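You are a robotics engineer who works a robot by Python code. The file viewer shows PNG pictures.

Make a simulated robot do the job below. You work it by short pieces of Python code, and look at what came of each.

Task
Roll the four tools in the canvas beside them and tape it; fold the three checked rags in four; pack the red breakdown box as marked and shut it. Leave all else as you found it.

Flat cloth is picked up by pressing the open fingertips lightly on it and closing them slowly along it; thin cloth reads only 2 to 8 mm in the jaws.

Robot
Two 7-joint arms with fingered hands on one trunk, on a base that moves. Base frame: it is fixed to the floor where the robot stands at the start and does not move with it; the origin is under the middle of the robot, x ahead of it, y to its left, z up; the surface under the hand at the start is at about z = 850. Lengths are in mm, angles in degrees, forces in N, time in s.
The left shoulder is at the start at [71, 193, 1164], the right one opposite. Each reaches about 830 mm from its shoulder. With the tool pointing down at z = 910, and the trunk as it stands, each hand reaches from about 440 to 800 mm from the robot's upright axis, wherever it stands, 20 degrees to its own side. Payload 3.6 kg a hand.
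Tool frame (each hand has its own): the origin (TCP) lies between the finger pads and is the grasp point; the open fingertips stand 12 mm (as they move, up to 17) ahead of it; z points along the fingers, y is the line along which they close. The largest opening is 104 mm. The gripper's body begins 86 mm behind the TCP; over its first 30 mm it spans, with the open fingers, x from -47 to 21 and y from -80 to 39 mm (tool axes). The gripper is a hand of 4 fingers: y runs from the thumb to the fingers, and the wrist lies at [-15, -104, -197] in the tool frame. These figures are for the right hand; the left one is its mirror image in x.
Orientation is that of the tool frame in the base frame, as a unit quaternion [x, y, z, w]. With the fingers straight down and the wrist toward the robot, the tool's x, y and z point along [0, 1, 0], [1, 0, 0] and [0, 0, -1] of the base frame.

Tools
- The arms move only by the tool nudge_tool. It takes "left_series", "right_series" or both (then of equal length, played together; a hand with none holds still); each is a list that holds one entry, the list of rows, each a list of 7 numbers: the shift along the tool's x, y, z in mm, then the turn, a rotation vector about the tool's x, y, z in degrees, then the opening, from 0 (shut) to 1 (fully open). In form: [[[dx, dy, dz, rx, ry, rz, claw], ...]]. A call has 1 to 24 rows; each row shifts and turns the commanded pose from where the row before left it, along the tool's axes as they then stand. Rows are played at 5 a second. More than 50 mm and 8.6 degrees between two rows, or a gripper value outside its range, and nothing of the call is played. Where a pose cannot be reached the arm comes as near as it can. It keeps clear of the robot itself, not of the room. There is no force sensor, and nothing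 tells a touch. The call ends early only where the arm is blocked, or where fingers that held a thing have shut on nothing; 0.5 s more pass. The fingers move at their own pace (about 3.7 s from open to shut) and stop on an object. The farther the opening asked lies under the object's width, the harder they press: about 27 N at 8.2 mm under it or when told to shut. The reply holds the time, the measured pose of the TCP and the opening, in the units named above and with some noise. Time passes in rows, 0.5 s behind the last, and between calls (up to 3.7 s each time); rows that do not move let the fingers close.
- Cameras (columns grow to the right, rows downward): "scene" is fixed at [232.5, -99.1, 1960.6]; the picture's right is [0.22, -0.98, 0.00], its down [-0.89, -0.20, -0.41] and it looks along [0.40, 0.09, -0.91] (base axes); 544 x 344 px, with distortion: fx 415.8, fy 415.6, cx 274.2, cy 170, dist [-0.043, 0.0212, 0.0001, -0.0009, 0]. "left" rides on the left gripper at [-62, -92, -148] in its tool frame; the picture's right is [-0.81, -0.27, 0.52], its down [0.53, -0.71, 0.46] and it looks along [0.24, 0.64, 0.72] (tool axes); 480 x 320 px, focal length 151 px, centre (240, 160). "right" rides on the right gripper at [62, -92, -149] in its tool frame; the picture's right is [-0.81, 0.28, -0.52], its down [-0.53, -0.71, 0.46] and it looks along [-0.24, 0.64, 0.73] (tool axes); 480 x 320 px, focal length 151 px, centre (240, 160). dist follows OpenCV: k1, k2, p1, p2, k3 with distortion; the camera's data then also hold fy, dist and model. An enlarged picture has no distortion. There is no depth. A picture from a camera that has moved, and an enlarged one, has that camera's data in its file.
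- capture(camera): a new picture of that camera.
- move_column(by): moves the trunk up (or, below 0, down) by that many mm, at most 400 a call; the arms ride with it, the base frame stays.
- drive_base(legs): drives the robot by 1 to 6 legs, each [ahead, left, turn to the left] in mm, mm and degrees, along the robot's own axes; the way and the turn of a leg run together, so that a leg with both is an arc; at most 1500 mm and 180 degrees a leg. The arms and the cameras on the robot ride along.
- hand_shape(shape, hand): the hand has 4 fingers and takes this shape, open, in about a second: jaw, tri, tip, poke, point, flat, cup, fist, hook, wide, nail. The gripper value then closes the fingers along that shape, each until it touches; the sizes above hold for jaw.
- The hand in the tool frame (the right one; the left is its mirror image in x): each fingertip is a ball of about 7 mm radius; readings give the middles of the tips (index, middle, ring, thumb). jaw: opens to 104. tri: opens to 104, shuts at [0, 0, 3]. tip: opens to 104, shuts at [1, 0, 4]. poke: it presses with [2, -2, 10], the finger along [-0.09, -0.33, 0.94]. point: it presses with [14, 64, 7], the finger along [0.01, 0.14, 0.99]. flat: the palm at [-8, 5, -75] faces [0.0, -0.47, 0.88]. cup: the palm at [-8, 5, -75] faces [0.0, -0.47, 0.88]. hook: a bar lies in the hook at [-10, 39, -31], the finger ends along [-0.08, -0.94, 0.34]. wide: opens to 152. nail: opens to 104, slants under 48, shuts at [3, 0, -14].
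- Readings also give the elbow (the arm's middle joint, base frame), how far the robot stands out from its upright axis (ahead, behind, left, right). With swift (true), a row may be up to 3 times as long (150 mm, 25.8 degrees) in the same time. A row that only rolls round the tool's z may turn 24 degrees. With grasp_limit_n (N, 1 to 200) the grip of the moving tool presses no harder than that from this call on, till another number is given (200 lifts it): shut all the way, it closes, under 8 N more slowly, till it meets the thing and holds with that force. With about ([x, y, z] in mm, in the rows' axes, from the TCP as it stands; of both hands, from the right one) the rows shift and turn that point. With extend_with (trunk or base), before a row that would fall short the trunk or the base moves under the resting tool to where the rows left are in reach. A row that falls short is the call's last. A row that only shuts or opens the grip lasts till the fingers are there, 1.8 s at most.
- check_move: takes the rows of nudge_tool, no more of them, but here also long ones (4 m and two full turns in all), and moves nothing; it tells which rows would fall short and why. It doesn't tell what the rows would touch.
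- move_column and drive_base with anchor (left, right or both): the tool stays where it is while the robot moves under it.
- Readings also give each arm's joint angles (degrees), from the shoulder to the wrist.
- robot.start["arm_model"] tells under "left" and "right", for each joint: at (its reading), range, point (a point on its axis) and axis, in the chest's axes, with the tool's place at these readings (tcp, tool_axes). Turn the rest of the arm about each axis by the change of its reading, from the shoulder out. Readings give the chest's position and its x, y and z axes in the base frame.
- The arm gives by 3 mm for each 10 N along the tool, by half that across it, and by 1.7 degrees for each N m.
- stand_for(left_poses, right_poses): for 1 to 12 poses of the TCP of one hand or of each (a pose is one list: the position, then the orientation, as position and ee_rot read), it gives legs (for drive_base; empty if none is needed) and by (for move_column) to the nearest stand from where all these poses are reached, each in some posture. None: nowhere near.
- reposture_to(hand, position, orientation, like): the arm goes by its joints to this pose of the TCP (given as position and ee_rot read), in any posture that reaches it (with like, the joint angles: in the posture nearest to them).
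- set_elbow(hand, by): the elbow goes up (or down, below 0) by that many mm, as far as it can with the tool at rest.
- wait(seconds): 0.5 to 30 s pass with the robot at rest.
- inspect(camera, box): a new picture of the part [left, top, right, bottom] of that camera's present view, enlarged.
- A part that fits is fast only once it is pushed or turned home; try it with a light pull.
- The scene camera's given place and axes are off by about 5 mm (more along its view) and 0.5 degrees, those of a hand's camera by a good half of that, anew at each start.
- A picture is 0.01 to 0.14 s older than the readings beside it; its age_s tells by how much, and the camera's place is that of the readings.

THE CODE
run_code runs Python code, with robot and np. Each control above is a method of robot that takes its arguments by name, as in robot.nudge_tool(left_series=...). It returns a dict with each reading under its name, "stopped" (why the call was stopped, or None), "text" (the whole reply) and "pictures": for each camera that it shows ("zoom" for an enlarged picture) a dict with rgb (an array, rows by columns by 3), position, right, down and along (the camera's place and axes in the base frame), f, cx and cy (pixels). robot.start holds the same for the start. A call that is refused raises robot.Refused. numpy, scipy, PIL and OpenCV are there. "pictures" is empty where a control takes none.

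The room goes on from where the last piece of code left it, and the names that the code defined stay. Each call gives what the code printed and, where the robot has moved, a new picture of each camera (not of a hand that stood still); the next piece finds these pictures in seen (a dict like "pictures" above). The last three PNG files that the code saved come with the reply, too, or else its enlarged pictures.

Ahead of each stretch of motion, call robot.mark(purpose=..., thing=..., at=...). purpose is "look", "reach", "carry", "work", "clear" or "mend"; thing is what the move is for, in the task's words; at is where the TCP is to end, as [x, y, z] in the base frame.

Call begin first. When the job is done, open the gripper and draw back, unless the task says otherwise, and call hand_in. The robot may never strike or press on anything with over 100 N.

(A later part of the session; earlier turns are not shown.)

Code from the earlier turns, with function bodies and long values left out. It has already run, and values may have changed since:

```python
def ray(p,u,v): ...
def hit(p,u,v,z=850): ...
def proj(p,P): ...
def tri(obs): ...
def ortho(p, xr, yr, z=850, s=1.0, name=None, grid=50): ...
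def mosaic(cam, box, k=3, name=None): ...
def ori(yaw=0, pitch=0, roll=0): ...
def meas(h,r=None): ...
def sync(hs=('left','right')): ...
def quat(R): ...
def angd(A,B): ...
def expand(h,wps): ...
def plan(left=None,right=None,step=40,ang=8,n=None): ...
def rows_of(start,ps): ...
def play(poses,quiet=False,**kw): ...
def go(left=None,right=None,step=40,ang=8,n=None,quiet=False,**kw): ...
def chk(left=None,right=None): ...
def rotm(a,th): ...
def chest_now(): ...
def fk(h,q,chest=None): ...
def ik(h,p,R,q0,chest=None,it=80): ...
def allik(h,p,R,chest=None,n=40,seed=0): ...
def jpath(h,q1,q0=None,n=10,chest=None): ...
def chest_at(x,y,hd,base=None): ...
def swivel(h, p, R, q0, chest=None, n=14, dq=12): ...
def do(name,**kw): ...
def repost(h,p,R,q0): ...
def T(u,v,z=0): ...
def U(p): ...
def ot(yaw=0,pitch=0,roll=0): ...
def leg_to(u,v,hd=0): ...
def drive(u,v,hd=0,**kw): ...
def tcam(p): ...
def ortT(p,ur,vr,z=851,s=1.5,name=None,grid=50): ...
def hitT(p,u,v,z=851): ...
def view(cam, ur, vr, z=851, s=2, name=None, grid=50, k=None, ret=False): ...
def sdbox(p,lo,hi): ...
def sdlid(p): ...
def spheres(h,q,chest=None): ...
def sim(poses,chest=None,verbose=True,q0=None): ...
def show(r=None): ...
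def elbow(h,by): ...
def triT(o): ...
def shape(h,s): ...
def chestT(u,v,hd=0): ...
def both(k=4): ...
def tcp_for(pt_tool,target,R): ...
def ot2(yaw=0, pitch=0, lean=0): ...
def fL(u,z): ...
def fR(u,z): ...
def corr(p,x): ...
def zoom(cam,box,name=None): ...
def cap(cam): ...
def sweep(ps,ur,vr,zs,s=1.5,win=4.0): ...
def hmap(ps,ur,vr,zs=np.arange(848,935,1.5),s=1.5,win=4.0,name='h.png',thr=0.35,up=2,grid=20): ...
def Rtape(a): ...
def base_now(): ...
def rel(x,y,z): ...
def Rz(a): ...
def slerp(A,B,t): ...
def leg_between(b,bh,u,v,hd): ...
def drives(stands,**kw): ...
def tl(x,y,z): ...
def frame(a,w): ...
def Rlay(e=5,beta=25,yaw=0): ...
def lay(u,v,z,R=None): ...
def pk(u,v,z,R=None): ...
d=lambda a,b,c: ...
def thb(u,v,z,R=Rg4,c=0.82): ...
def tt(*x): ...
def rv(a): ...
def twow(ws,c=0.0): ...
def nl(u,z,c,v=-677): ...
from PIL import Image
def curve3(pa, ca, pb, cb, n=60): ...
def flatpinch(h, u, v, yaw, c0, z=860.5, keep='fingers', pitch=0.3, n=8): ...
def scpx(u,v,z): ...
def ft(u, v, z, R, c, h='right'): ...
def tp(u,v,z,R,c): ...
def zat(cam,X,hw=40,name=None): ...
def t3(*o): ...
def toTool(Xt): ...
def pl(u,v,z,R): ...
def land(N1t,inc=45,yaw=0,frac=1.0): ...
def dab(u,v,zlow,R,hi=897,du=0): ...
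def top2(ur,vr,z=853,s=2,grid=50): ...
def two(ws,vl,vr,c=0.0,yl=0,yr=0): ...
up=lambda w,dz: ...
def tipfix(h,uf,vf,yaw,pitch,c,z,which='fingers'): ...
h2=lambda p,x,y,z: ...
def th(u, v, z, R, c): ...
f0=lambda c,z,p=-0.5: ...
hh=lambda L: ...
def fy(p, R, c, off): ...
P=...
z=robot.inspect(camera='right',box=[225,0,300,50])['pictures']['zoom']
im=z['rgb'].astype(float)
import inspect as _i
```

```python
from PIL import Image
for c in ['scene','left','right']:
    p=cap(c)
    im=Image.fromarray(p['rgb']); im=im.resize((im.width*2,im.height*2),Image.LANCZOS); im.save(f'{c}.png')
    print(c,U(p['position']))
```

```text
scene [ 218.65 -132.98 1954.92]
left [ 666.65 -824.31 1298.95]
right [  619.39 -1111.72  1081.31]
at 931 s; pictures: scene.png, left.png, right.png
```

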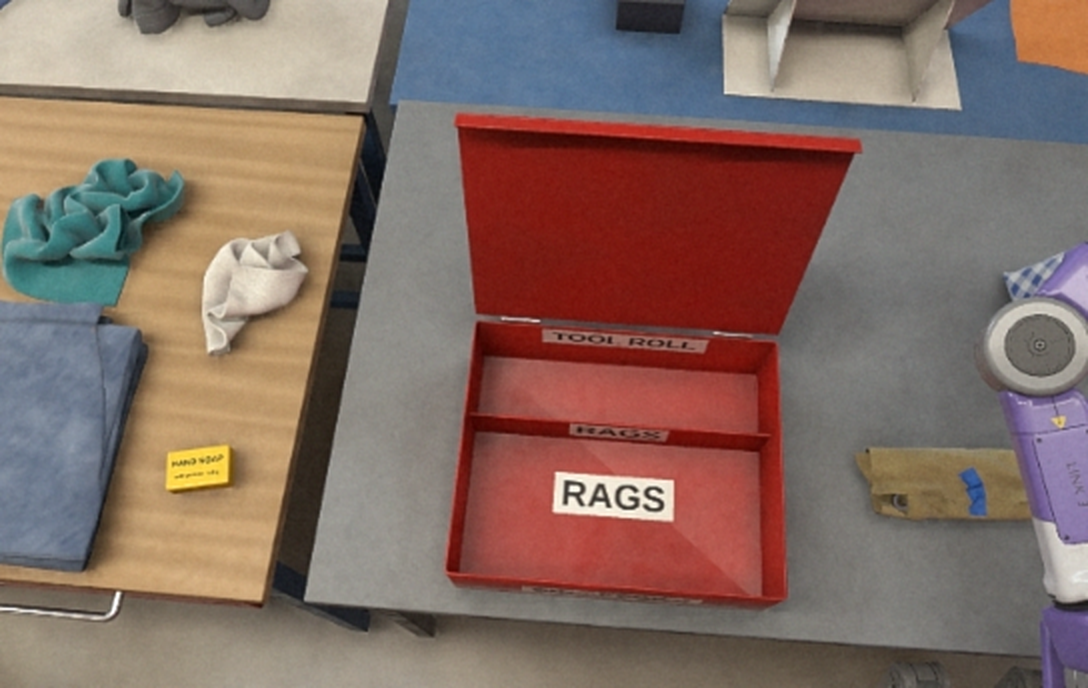

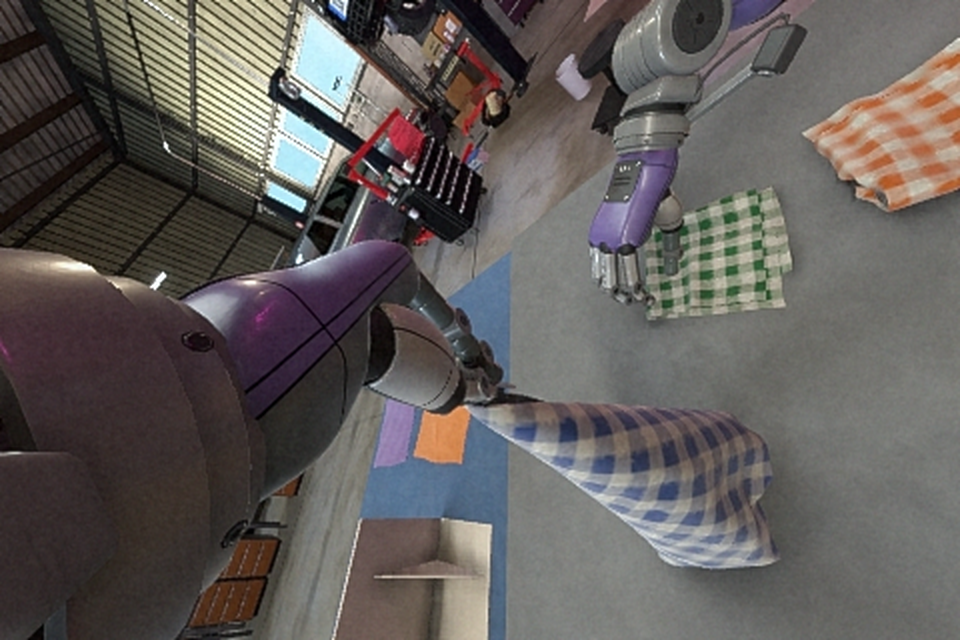

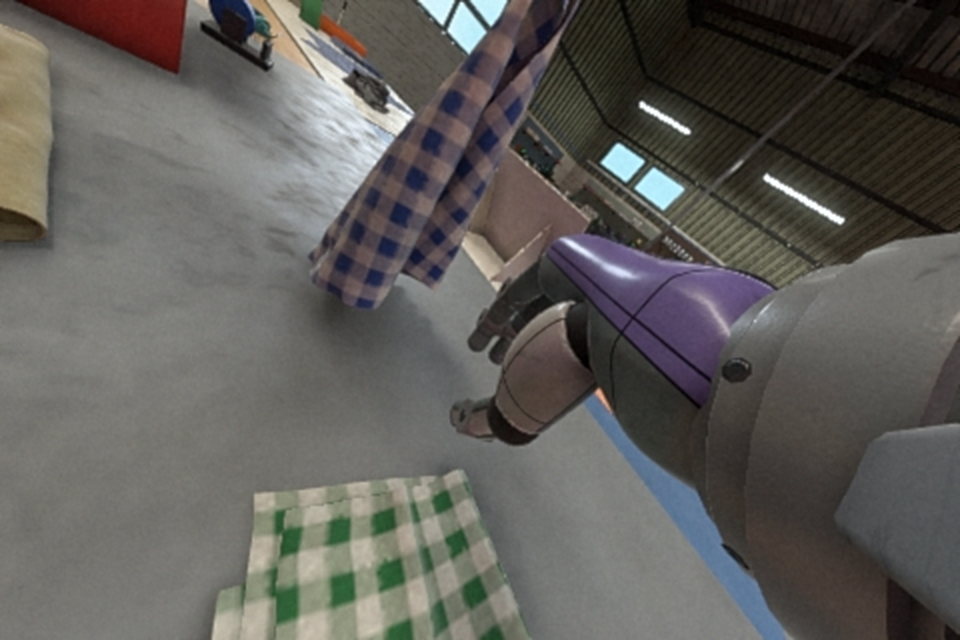

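```python
a=zat('right',T(790,-880,920),hw=60,name='a.png')
b=zat('left',T(790,-860,930),hw=70,name='b.png')
c=zat('right',T(800,-890,1080),hw=80,name='c.png')
```

```text
at 931 s; pictures: a.png, b.png, c.png
```

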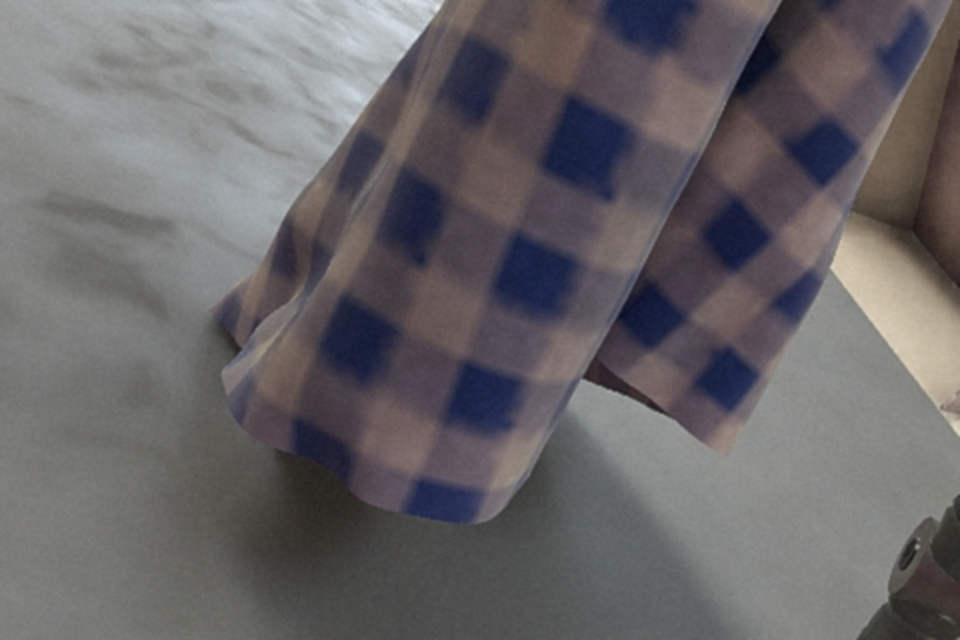

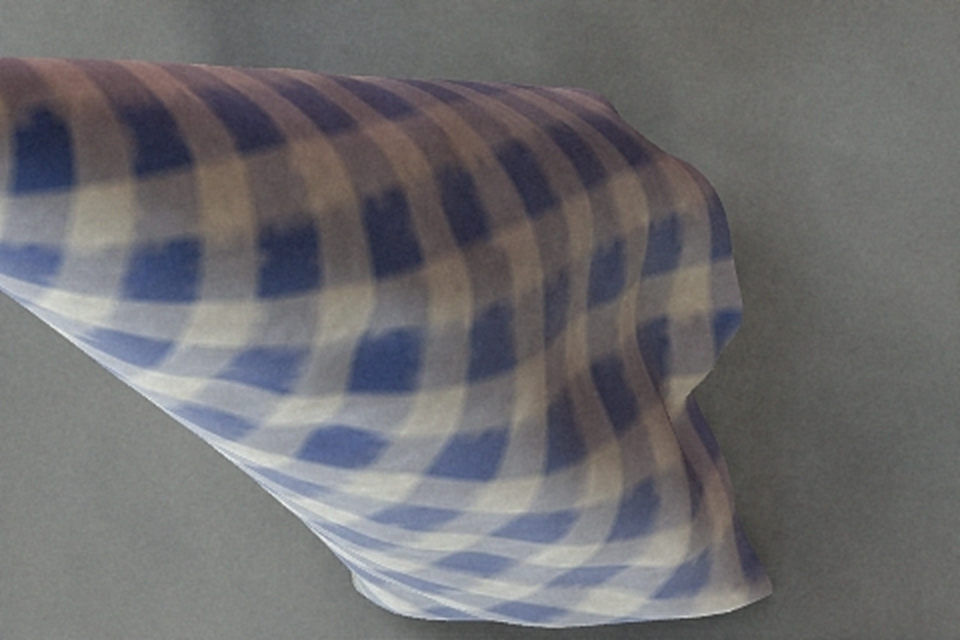

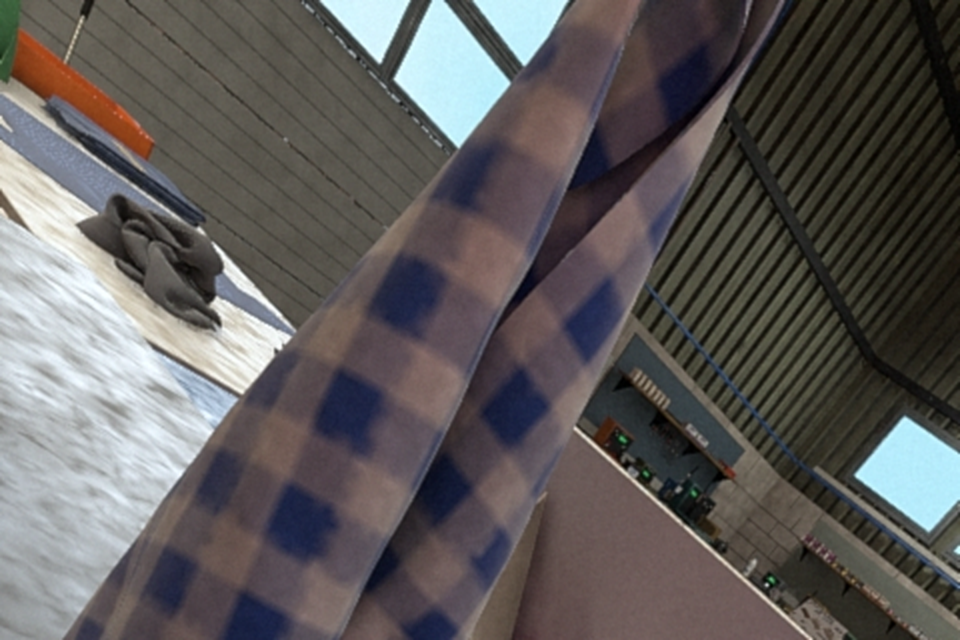

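```python
c1=mosaic('right',[225,0,310,70],10,'c.png')
import numpy as np
im=np.array(Image.open('c.png')).astype(float); im=(255*(im/255)**0.6).astype(np.uint8); Image.fromarray(im).save('c.png')
b1=mosaic('left',[215,170,330,240],8,'b.png')
G=T(802.5,-890.7,1192.7)
def onray(p,x,y,L):
    D=np.array(p['right'])*(x/2-.25-p['cx'])/p['f']+np.array(p['down'])*(y/2-.25-p['cy'])/p['f']+np.array(p['along']);D/=np.linalg.norm(D)
    o=np.array(p['position']);bq=D@(o-G);cq=(o-G)@(o-G)-L*L
    s=np.sqrt(max(bq*bq-cq,0));return [np.round(U(o+D*t)) for t in (-bq-s,-bq+s)]
print(onray(a,500,515,315),onray(a,727,455,328),onray(a,225,380,335))
print(t3((a,500,515),(b,600,92)),t3((a,225,380),(b,742,315)),t3((a,213,312),(b,772,595)))
```

```text
[array([  611., -1119.,  1091.]), array([ 805., -904.,  878.])] [array([  598., -1129.,  1098.]), array([ 905., -872.,  882.])] [array([  601., -1146.,  1111.]), array([ 754., -844.,  864.])]
(array([ 763.75, -929.1 ,  905.49]), array([14.6, 14.6])) (array([ 743.69, -863.97,  880.43]), array([0.6, 0.6])) (array([ 766.27, -798.54,  851.79]), array([0.5, 0.5]))
at 931 s; pictures: c.png, b.png
```

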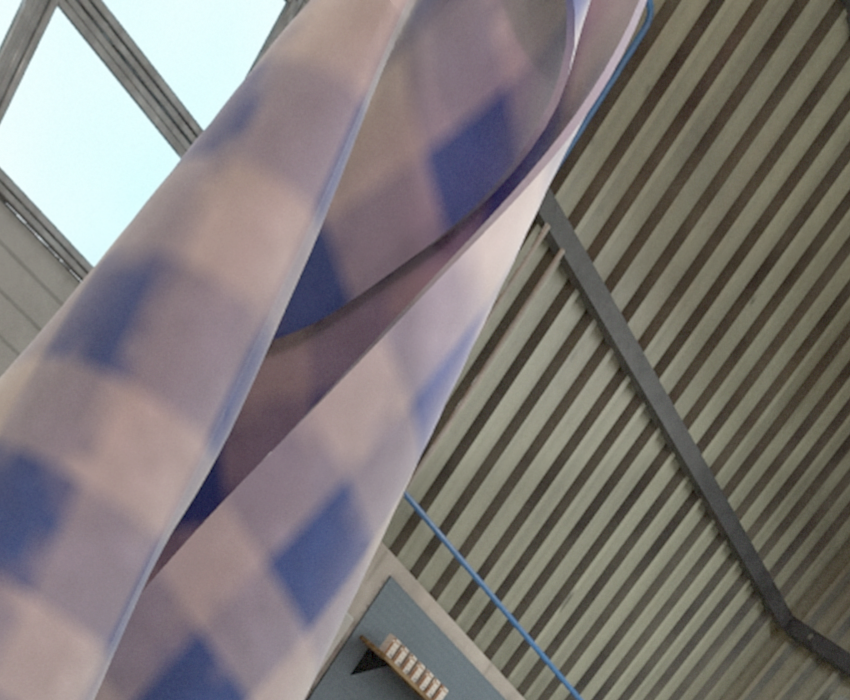

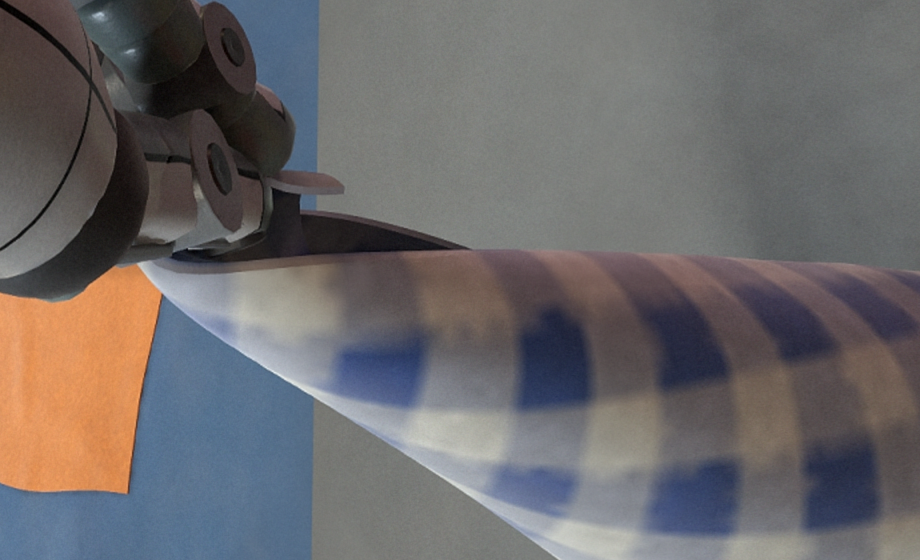

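```python
for yaw,pit,lean in [(-120,8,18),(-130,8,18),(-140,8,18),(-130,0,0),(-130,-10,10),(-150,-10,0)]:
    P=plan(left=[(T(700,-915,1200),ot2(yaw,pit,lean),0.0)],right=[(T(700,-1085,965),ot2(15,15,30),0.32)],step=20,ang=6)
    print(yaw,pit,lean);r_=sim(P)
```

```text
-120 8 18
left rows 9 fail None {'box': (249, 'elbow', 4), 'lid': (191, 'elbow', 3), 'table': (287, 'elbow', 8)} q [123.61  16.77 -56.33  74.75 115.75 -86.53 -57.95] elb [ 574.51 -593.91 1211.4 ]
right rows 9 fail None {'box': (655, 'palm', 0), 'lid': (648, 'palm', 0), 'table': (134, 'palm', 8)} q [ 72.46  82.26 -53.93 114.53 103.59 -26.93   7.79] elb [  330.92 -1352.34  1131.78]
arm-arm 220 0
-130 8 18
left rows 10 fail None {'box': (252, 'elbow', 3), 'lid': (192, 'elbow', 2), 'table': (288, 'elbow', 7)} q [124.09  12.78 -55.39  66.25 119.41 -93.86 -68.82] elb [ 577.94 -615.05 1214.73]
right rows 10 fail None {'box': (655, 'palm', 0), 'lid': (647, 'palm', 0), 'table': (134, 'palm', 9)} q [ 72.48  82.27 -53.96 114.53 103.6  -26.92   7.77] elb [  330.91 -1352.35  1131.81]
arm-arm 219 0
-140 8 18
left rows 12 fail None {'box': (254, 'elbow', 3), 'lid': (193, 'elbow', 2), 'table': (289, 'elbow', 6)} q [ 125.42    8.08  -54.92   56.41  121.86 -102.08  -79.48] elb [ 579.42 -640.44 1222.38]
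right rows 12 fail None {'box': (654, 'palm', 0), 'lid': (646, 'palm', 0), 'table': (134, 'palm', 11)} q [ 72.51  82.28 -54.01 114.53 103.63 -26.91   7.75] elb [  330.9  -1352.35  1131.85]
arm-arm 219 0
-130 0 0
left rows 11 fail None {'box': (266, 'elbow', 0), 'lid': (199, 'elbow', 0), 'table': (299, 'elbow', 1)} q [ 133.62   -2.33  -61.44   38.19  117.92 -112.31  -70.71] elb [ 567.7  -698.97 1262.54]
right rows 11 fail None {'box': (654, 'palm', 0), 'lid': (647, 'palm', 0), 'table': (134, 'palm', 10)} q [ 72.5   82.27 -53.99 114.53 103.62 -26.91   7.76] elb [  330.9  -1352.35  1131.83]
arm-arm 219 0
-130 -10 10
left rows 11 fail None {'box': (266, 'elbow', 0), 'lid': (199, 'elbow', 0), 'table': (299, 'elbow', 0)} q [ 133.5     4.88  -63.32   58.47  113.12 -103.54  -67.81] elb [ 570.36 -660.14 1261.72]
right rows 11 fail None {'box': (654, 'palm', 0), 'lid': (647, 'palm', 0), 'table': (134, 'palm', 10)} q [ 72.5   82.27 -53.99 114.53 103.62 -26.91   7.76] elb [  330.9  -1352.35  1131.83]
arm-arm 218 0
-150 -10 0
left rows 14 fail 13 {'box': (266, 'elbow', 0), 'lid': (200, 'elbow', 0), 'table': (299, 'elbow', 0)} q [ 151.59  -11.23 -118.47   27.9   162.   -113.   -104.91] elb [ 531.04 -746.64 1320.55]
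right rows 14 fail None {'box': (653, 'palm', 0), 'lid': (646, 'palm', 0), 'table': (134, 'palm', 13)} q [ 72.54  82.28 -54.04 114.53 103.65 -26.9    7.73] elb [  330.89 -1352.36  1131.87]
arm-arm 217 0
at 931 s; pictures: none, as the robot has not moved
```

```python
robot.mark(purpose='work',thing='blue checked rag',at=[float(x) for x in T(700,-915,1200)])
P=plan(left=[(T(700,-915,1200),ot2(-130,8,18),0.0)],right=[(T(700,-1085,965),ot2(15,15,30),0.32)],step=20,ang=6)
play(P)
a=zat('right',T(700,-890,930),hw=70,name='a.png')
b=zat('left',T(710,-880,930),hw=70,name='b.png')
c=zat('right',T(700,-915,1080),hw=90,name='c.png')
```

```text
left uv [ 698.31 -915.11 1200.7 ] err [-1.69 -0.11  0.7 ] 0.3 w 0.0 q [124  13 -55  67 119 -94 -68] elb [ 577.64 -614.28 1212.  ]
right uv [  698.99 -1084.52   965.3 ] err [-1.01  0.48  0.3 ] 0.2 w 34.0 q [ 72  82 -53 115 104 -27   8] elb [  330.45 -1352.62  1131.  ]
t 933.3 base [ 200.93 -857.49] 0.2 chest [ 254.71 -853.69 1174.8 ] stopped None
at 936 s; pictures: scene, right, left, a.png, b.png, c.png
```

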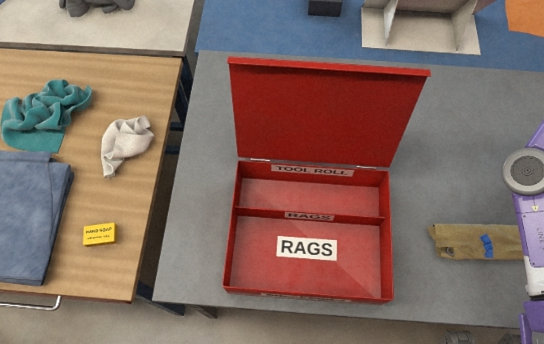

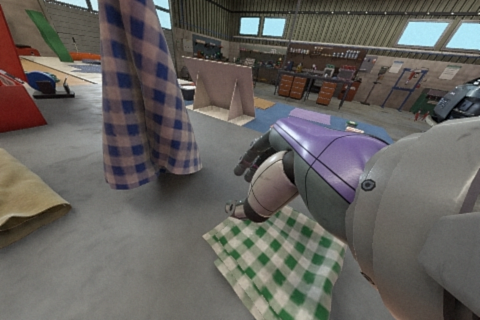

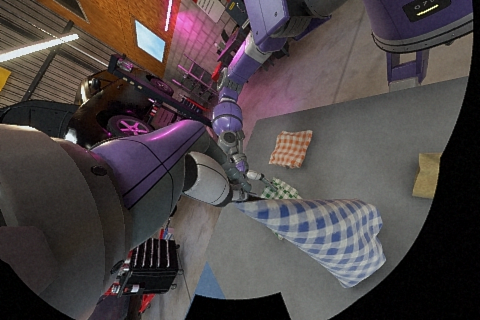

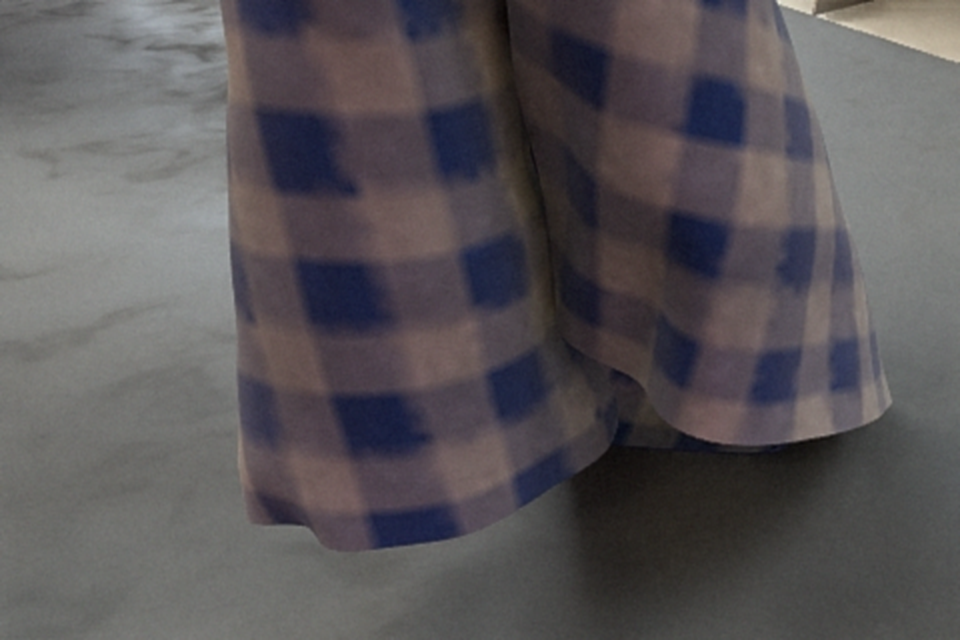

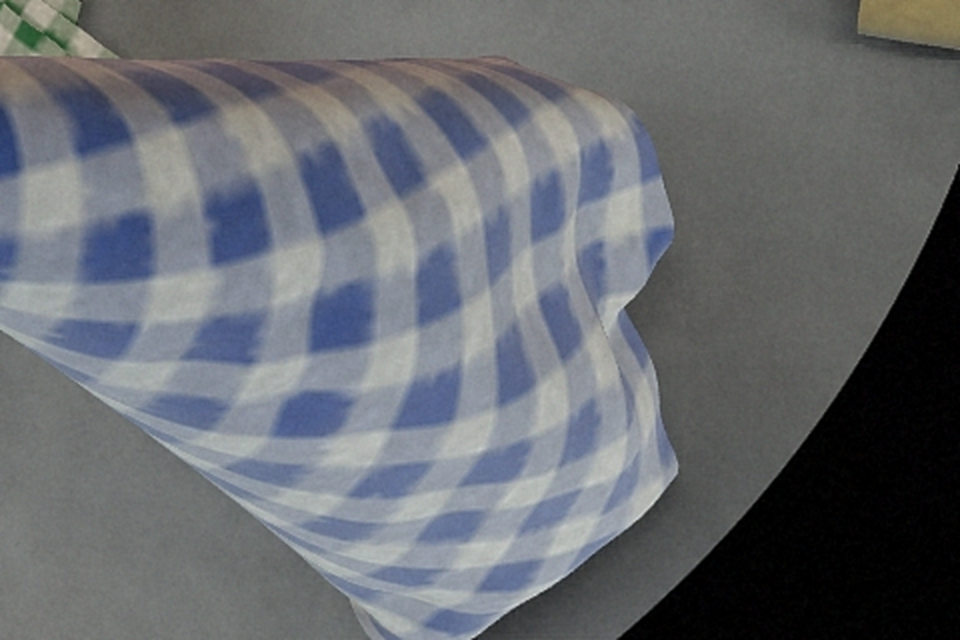

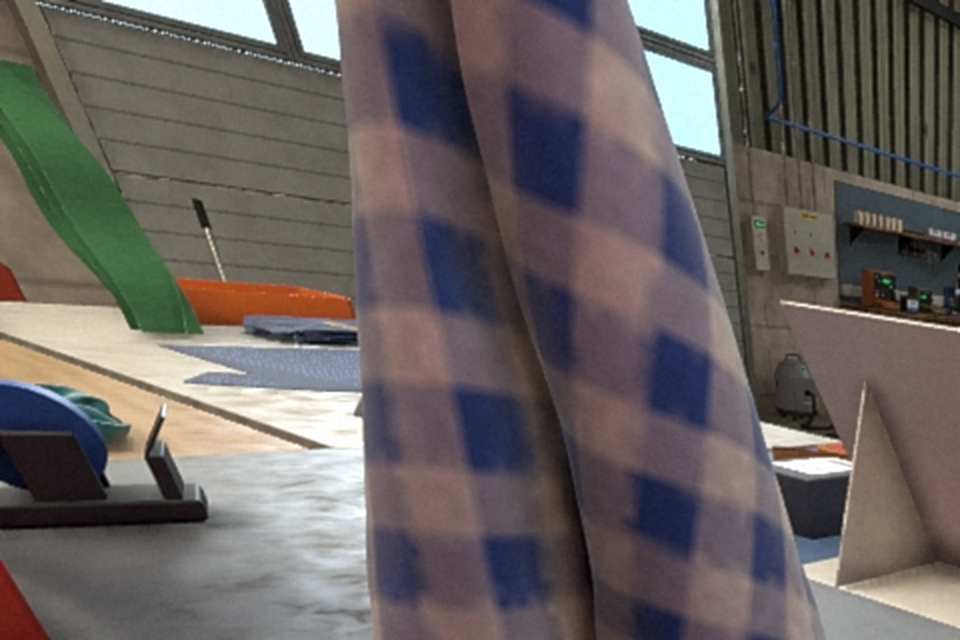

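```python
G=T(698.3,-915.1,1200.7)
print('cam',U(a['position']))
for nm,(x,y),L in [('near left',(250,522),338),('near mid',(410,543),328),('near in',(605,450),318),('crease',(565,340),318),('f1',(640,385),322),('f2',(690,435),328),('f3',(780,443),336),('tip',(890,405),352)]:
    print(nm,onray(a,x,y,L)[1],onray(a,x,y,L-8)[1])
print(t3((a,250,522),(b,672,232)),t3((a,250,522),(b,632,112)),t3((a,250,522),(b,660,178)))
m=mosaic('right',[95,110,215,200],8,'a.png')
im=np.array(Image.open('a.png')).astype(float); im=(255*(im/255)**0.55).astype(np.uint8); Image.fromarray(im).save('a.png')
m2=mosaic('left',[230,170,400,300],6,'b.png')
```

```text
cam [  579.06 -1137.88  1095.6 ]
near left [ 651. -843.  874.] [ 648. -852.  881.]
near mid [ 669. -885.  875.] [ 666. -893.  883.]
near in [ 719. -901.  884.] [ 714. -909.  891.]
crease [ 741. -854.  892.] [ 737. -862.  898.]
f1 [ 746. -882.  884.] [ 741. -890.  891.]
f2 [ 744. -906.  876.] [ 739. -913.  883.]
f3 [ 762. -925.  871.] [ 756. -932.  878.]
tip [ 805. -935.  866.] [ 798. -941.  872.]
(array([ 658.31, -855.64,  881.46]), array([10.4, 10.4])) (array([ 641.47, -870.23,  894.82]), array([2.5, 2.5])) (array([ 650.64, -861.13,  886.46]), array([4.2, 4.2]))
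at 936 s; pictures: a.png, b.png
```

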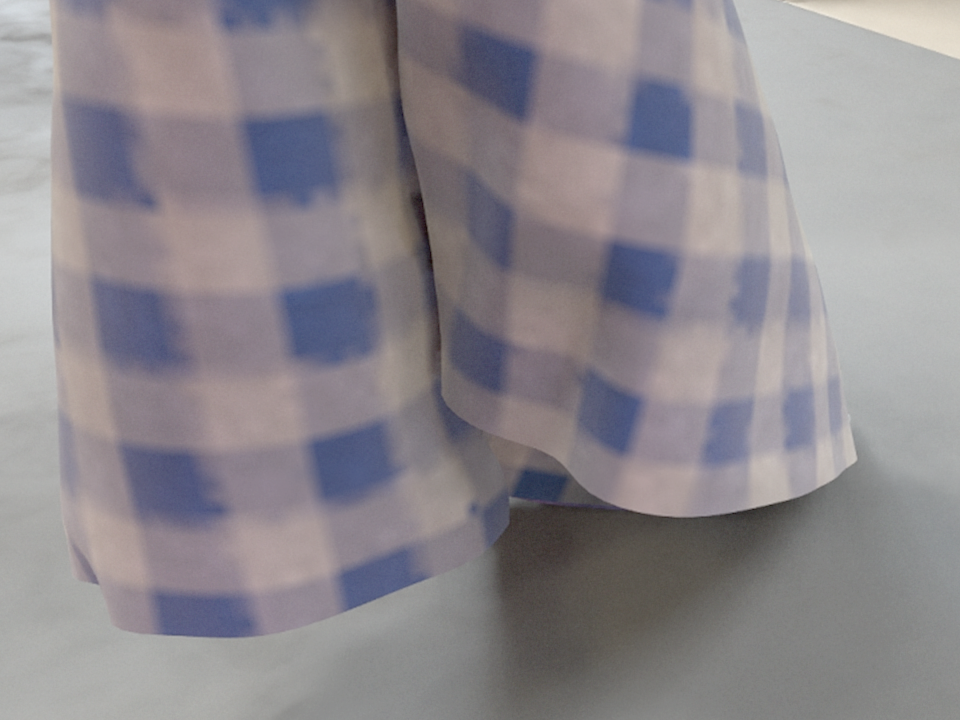

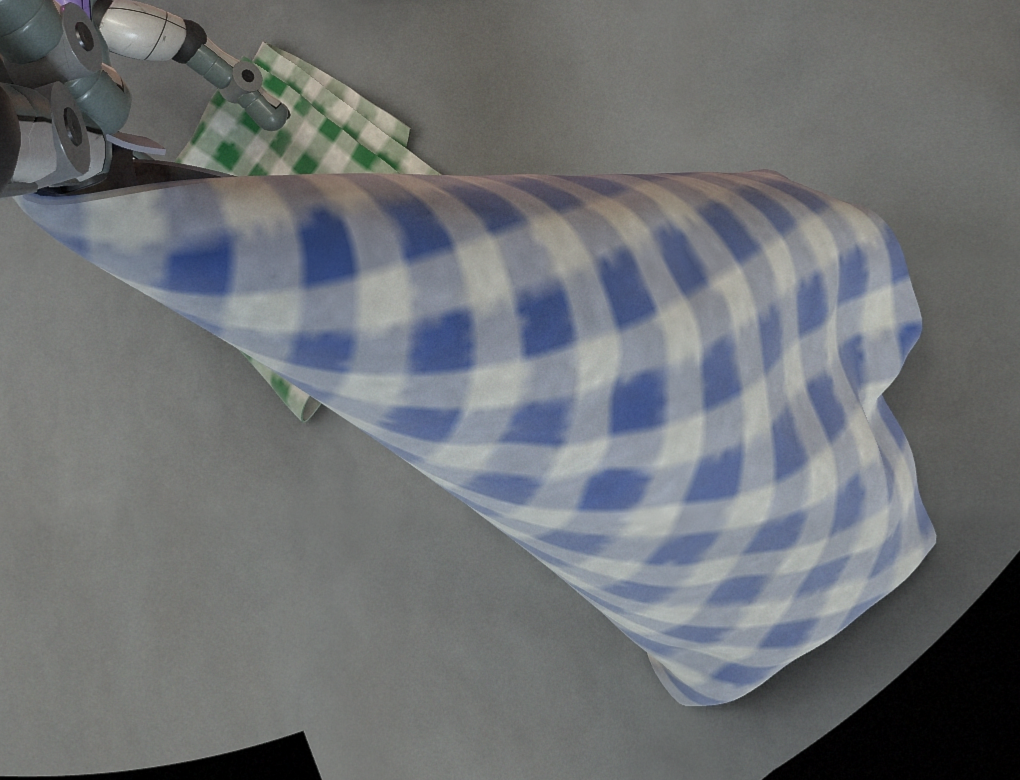

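```python
a0=m; a0c=mosaic('right',[95,0,215,200],6)
for yaw,pit,lean in [(65,15,35),(75,10,40),(55,10,40)]:
    R=ot2(yaw,pit,lean)
    P=plan(right=[(T(770,-1020,950),R,0.45),(T(710,-890,895),R,0.45)],step=25,ang=8)
    print(yaw,pit,lean,'cam',U(T(770,-1020,950)+R@np.array([62,-92,-149])));r_=sim(P)
```

```text
65 15 35 cam [  746.63 -1152.17  1078.43]
right rows 14 fail None {'box': (480, 'palm', 13), 'lid': (478, 'palm', 13), 'table': (60, 'palm', 13)} q [ 83.28  33.87 -57.5   74.02 118.15 -69.09 -36.74] elb [  505.2  -1199.28  1021.38]
arm-arm 215 13
75 10 40 cam [  786.26 -1145.84  1085.68]
right rows 15 fail 7 {'box': (473, 'palm', 14), 'lid': (472, 'palm', 14), 'table': (45, 'palm', 14)} q [ 101.3     1.48  -50.05    4.    105.7  -102.86  -65.11] elb [  576.87 -1031.37  1091.57]
arm-arm 146 14
55 10 40 cam [  742.24 -1143.81  1085.68]
right rows 13 fail None {'box': (486, 'palm', 12), 'lid': (484, 'palm', 12), 'table': (55, 'palm', 12)} q [ 82.36  36.74 -58.48  78.77 115.98 -63.25 -24.02] elb [  496.27 -1212.57  1021.98]
arm-arm 205 12
at 936 s; pictures: 4738_zoom.png, 4739_zoom.png, 4740_zoom.png
```

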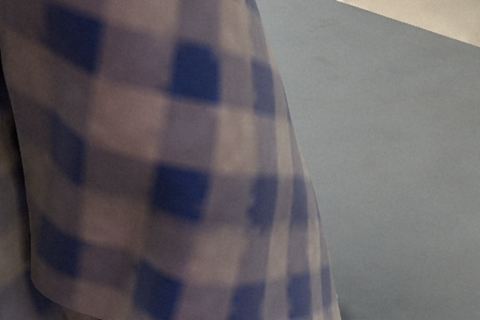

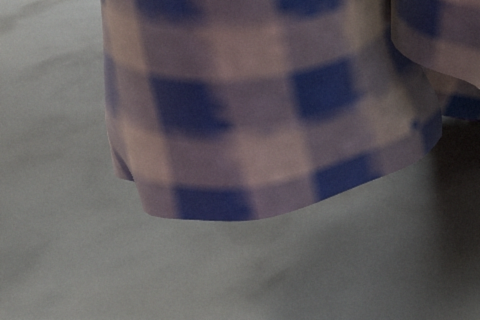

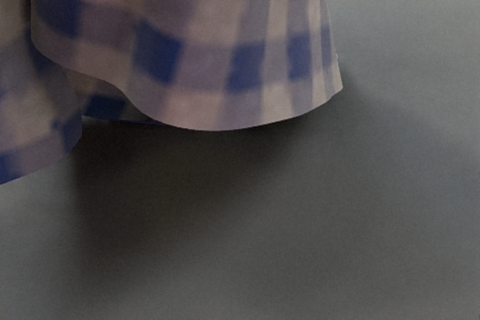

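```python
robot.mark(purpose='reach',thing='blue checked rag',at=[float(x) for x in T(745,-1015,935)])
P=plan(right=[(T(745,-1015,935),ot2(55,12,38),0.4)],step=25,ang=8)
sim(P);play(P)
p=cap('right');print(proj(p,np.array([T(715,-900,890)])))
c_=proj(p,np.array([T(725,-900,905)]))[0]
a1=mosaic('right',[int(c_[0]-60),int(c_[1]-50),int(c_[0]+60),int(c_[1]+40)],8,'a.png')
def gam(n,g=0.55):
    im=np.array(Image.open(n)).astype(float); Image.fromarray((255*(im/255)**g).astype(np.uint8)).save(n)
gam('a.png')
c=zat('right',T(700,-915,1060),hw=90,name='c.png');gam('c.png',0.7)
```

```text
right rows 6 fail None {'box': (615, 'palm', 5), 'lid': (611, 'palm', 5), 'table': (97, 'palm', 5)} q [ 87.66  43.08 -53.48  64.23 123.49 -79.04 -36.9 ] elb [  491.63 -1241.85  1055.74]
arm-arm 248 3
left uv [ 698.46 -915.44 1200.7 ] err [-1.54 -0.44  0.7 ] 0.3 w 0.0 q [124  13 -55  67 119 -94 -68] elb [ 578.48 -615.42 1213.  ]
right uv [  744.14 -1013.98   936.3 ] err [-0.86  1.02  1.3 ] 0.3 w 41.4 q [ 87  43 -53  64 123 -79 -37] elb [  490.89 -1241.36  1056.  ]
t 937.8 base [ 200.95 -857.39] 0.2 chest [ 254.61 -853.67 1176.2 ] stopped None
[[206.86 168.25]]
at 939 s; pictures: scene, right, a.png, c.png
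```

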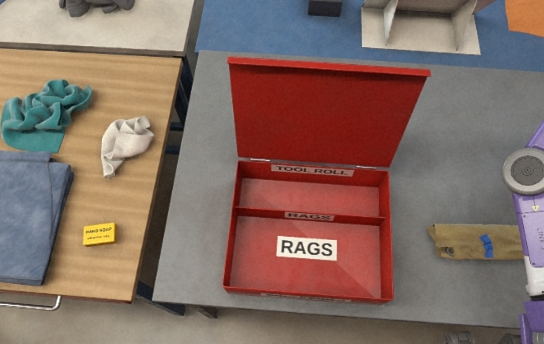

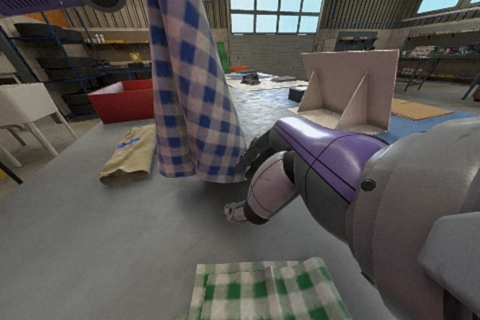

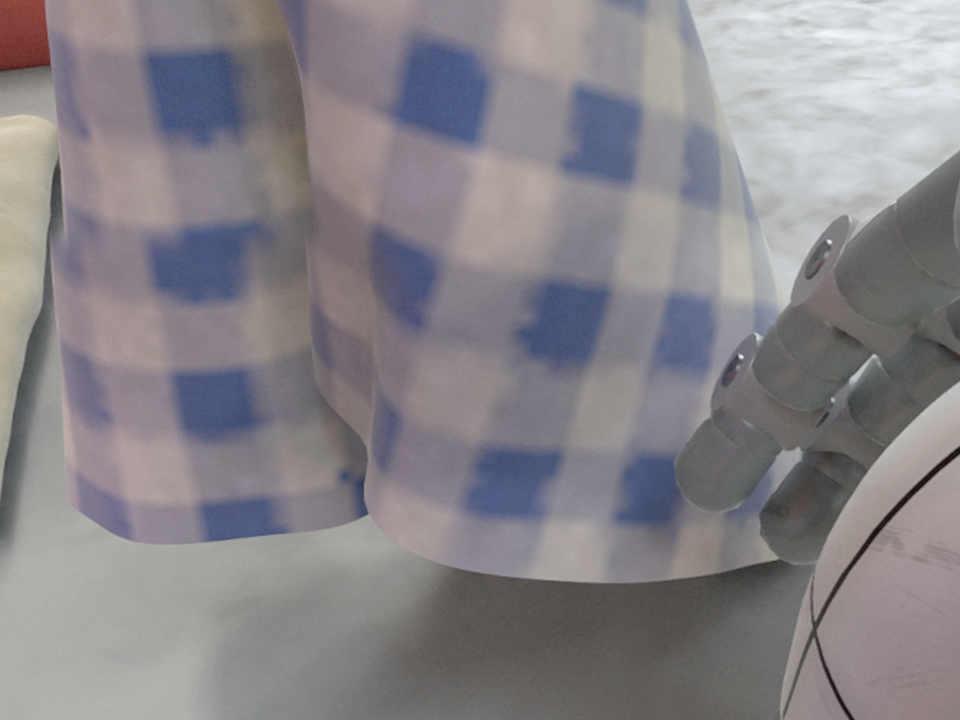

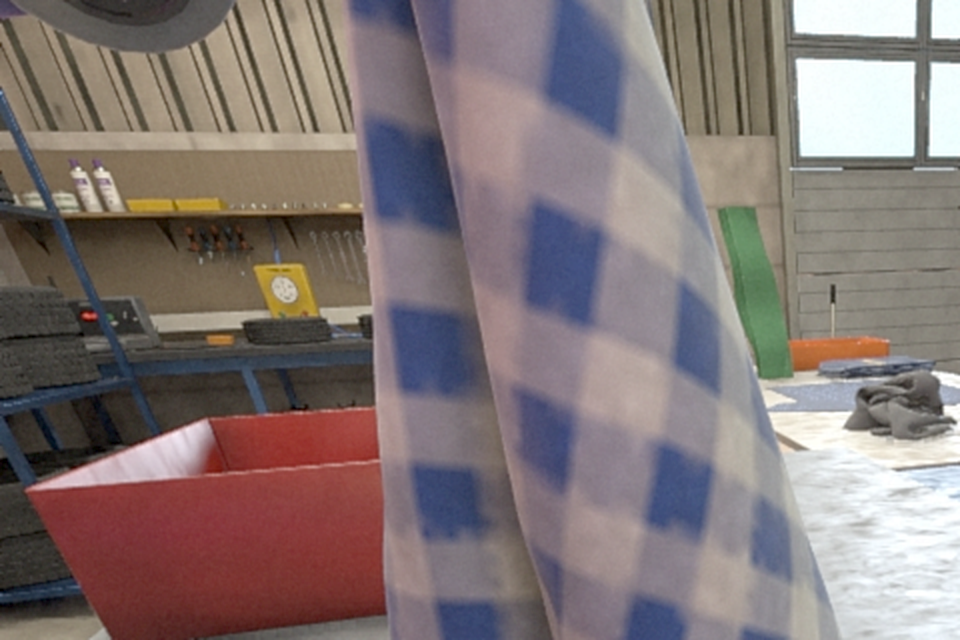

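```python
for nm,p0,p1 in [('dot',(474,510),(346,475)),('A bl',(345,610),(203,541)),('A br',(427,578),(285,532)),('B br',(260,634),(132,538)),('A sq2 bl',(318,503),(180,433)),('A sq3',(330,320),(200,262)),('A sq4',(290,155),(193,92)),
  ('far corner',(445,395),(318,385)),('S1',(475,355),(325,330)),('S2',(610,410),(385,420)),('S3',(730,435),(512,485)),('S4',(800,420),(650,490)),('S2up',(643,278),(403,275)),('S3up',(752,285),(565,322)),('S2upup',(660,115),(443,90))]:
    X,e=triT([(a0,*p0),(a1,*p1)]);print(nm,np.round(X),e,round(np.linalg.norm(T(*X)-G)))
```

```text
dot [ 692. -922.  909.] [0.2 0.2] 292
A bl [ 662. -923.  902.] [0.7 0.7] 301
A br [ 678. -925.  900.] [0.3 0.3] 301
B br [ 648. -919.  904.] [0.8 0.8] 301
A sq2 bl [ 664. -922.  928.] [0.5 0.5] 275
A sq3 [ 677. -920.  963.] [0.5 0.5] 239
A sq4 [ 683. -910.  991.] [0.4 0.4] 210
far corner [ 692. -923.  937.] [2.9 2.9] 264
S1 [ 696. -930.  950.] [0.7 0.7] 251
S2 [ 704. -959.  945.] [0.1 0.1] 259
S3 [ 722. -970.  934.] [0.1 0.1] 273
S4 [ 748. -965.  921.] [0.1 0.1] 288
S2up [ 711. -964.  975.] [0.3 0.3] 232
S3up [ 736. -966.  963.] [0.5 0.5] 246
S2upup [ 723. -961. 1002.] [0.1 0.1] 205
at 939 s; pictures: none, as the robot has not moved
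```

```python
robot.mark(purpose='reach',thing='blue checked rag',at=[float(x) for x in T(700,-948,910)])
W=[ft(672,-995,922,ot2(18,12,44),0.3),ft(679,-943,914,ot2(10,12,45),0.3),ft(724,-936,912,ot2(28,12,42),0.35)]
P=plan(right=W,step=[25,12,8],ang=7)
sim(P);play(P)
def lookR(X,hw=60,hh=45,k=8,name='a.png',g=0.6):
    p=cap('right');c_=proj(p,np.array([X]))[0]
    m=mosaic('right',[int(c_[0]-hw),int(max(0,c_[1]-hh)),int(c_[0]+hw),int(c_[1]+hh)],k,name);gam(name,g);return m
a2=lookR(T(700,-925,925))
b2=mosaic('left',[230,150,400,290],6,'b.png')
```

```text
right rows 17 fail None {'box': (561, 'palm', 16), 'lid': (559, 'palm', 16), 'table': (70, 'palm', 16)} q [ 78.25  59.64 -64.79 103.66 113.01 -31.65  -3.69] elb [  419.28 -1301.89  1060.24]
arm-arm 222 16
left uv [ 698.43 -915.64 1200.6 ] err [-1.57 -0.64  0.6 ] 0.3 w 0.0 q [124  13 -55  67 119 -94 -68] elb [ 578.48 -615.42 1213.  ]
right uv [ 700.91 -948.07  911.7 ] err [-0.77  0.35  0.76] 0.4 w 35.7 q [ 82  60 -70 104 116 -30  -6] elb [  422.78 -1303.88  1070.  ]
t 942.9 base [ 200.93 -857.49] 0.2 chest [ 254.59 -853.77 1176.5 ] stopped None
at 943 s; pictures: scene, right, a.png, b.png
```

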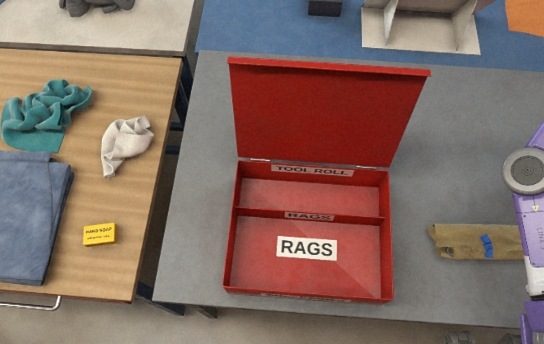

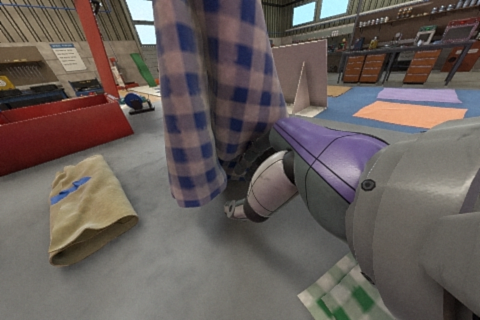

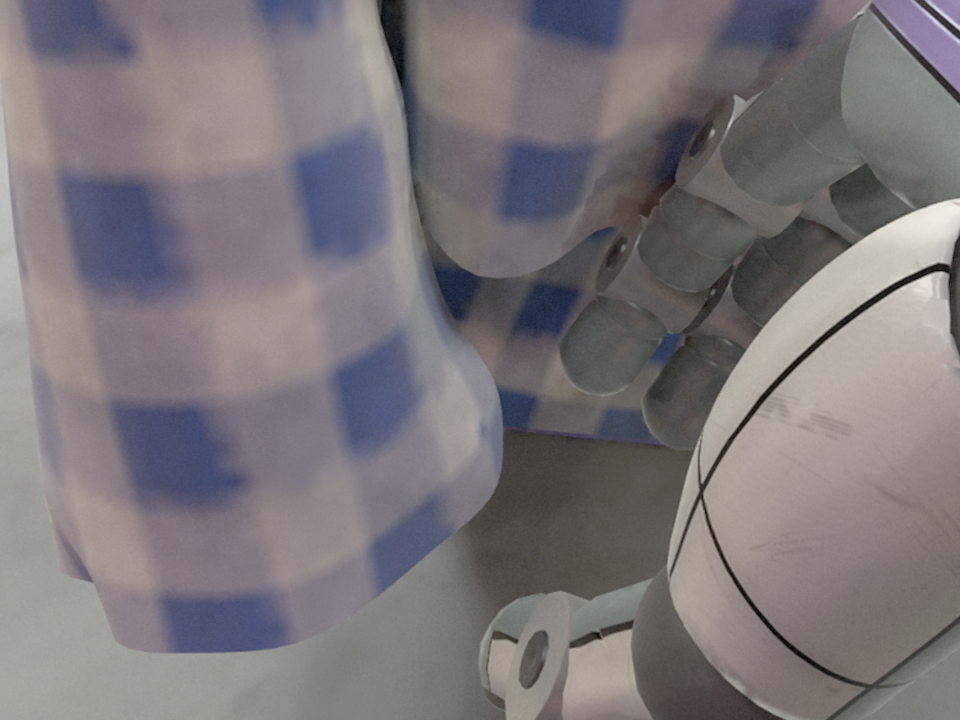

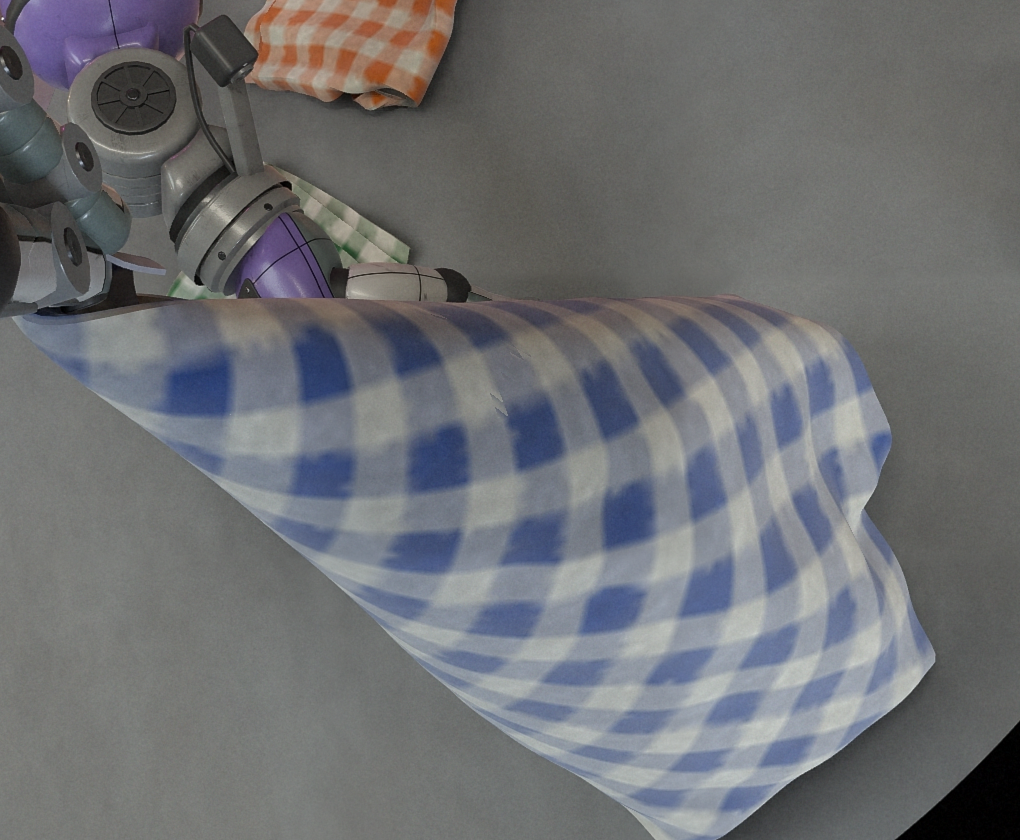

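```python
for nm,p0,z in [('dot',(483,430),909),('A bl',(380,590),902),('A br',(452,533),900),('B br',(290,643),904),('sil bottom',(498,480),901),('sil',(455,335),930),('far hem',(500,275),925),('far hem l',(432,240),930),('tail hem',(550,433),852)]:
    print(nm,np.round(hitT(a2,*p0,z)))
print(U(a2['position']))
c=zat('right',T(700,-915,1030),hw=80,name='c.png');gam('c.png',0.6)
z_=zat('right',T(692,-918,912),hw=22,name='a.png');gam('a.png',0.55)
```

```text
dot [ 700. -921.  909.]
A bl [ 671. -930.  902.]
A br [ 687. -927.  900.]
B br [ 656. -930.  904.]
sil bottom [ 699. -924.  901.]
sil [ 698. -921.  930.]
far hem [ 718. -908.  925.]
far hem l [ 713. -896.  930.]
tail hem [ 745. -876.  852.]
[  619.69 -1051.85  1038.71]
at 943 s; pictures: c.png, a.png
```

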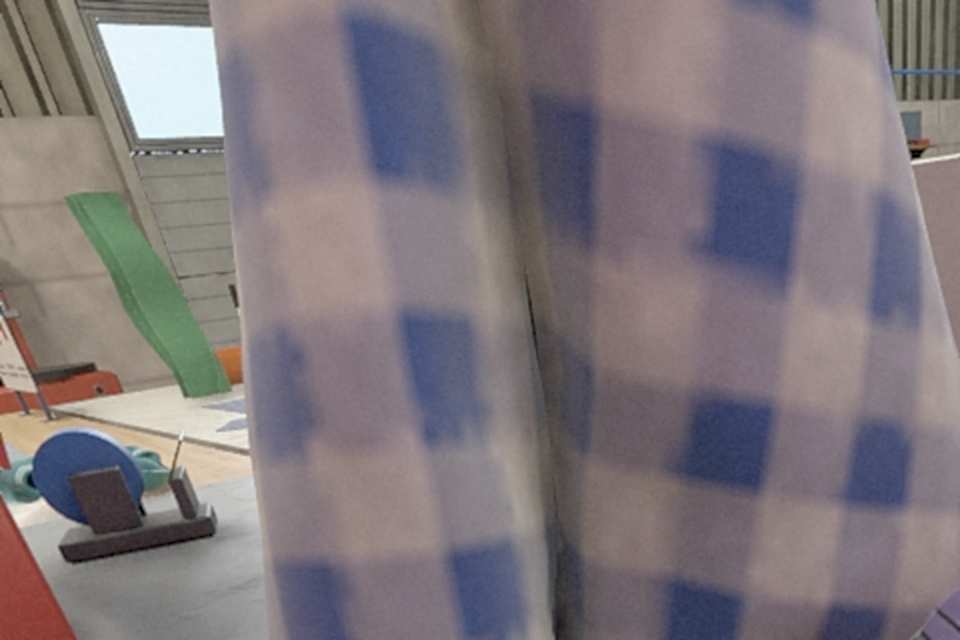

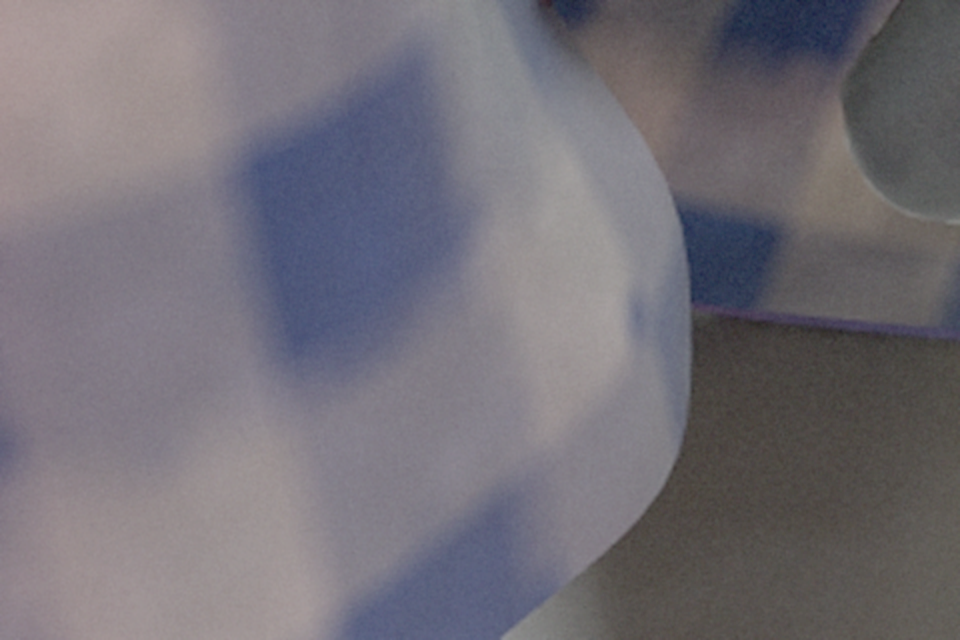

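```python
robot.mark(purpose='reach',thing='blue checked rag',at=[float(x) for x in T(688,-914,914)])
Rg=ot2(60,2,45)
W=[ft(729,-903,909,ot2(46,6,44),0.45),(T(689,-914,914),Rg,0.45)]
P=plan(right=W,step=[9,7],ang=5)
sim(P);play(P)
a3=lookR(T(692,-918,920),hw=45,hh=34,k=10)
b3=mosaic('left',[230,150,400,290],6,'b.png')
```

```text
right rows 8 fail None {'box': (500, 'palm', 7), 'lid': (498, 'palm', 7), 'table': (66, 'palm', 3)} q [ 92.13  38.99 -70.25  75.83 125.82 -70.64 -22.66] elb [  510.52 -1220.91  1061.6 ]
arm-arm 184 7
left uv [ 698.24 -915.61 1200.7 ] err [-1.76 -0.61  0.7 ] 0.3 w 0.0 q [124  13 -55  67 119 -94 -68] elb [ 578.48 -615.42 1213.  ]
right uv [ 687.85 -914.04  914.9 ] err [-1.15 -0.04  0.9 ] 0.3 w 45.8 q [ 92  39 -70  76 126 -70 -23] elb [  510. -1222.  1061.]
t 945.0 base [ 200.93 -857.49] 0.2 chest [ 254.59 -853.77 1175.7 ] stopped None
at 945 s; pictures: scene, right, a.png, b.png
```

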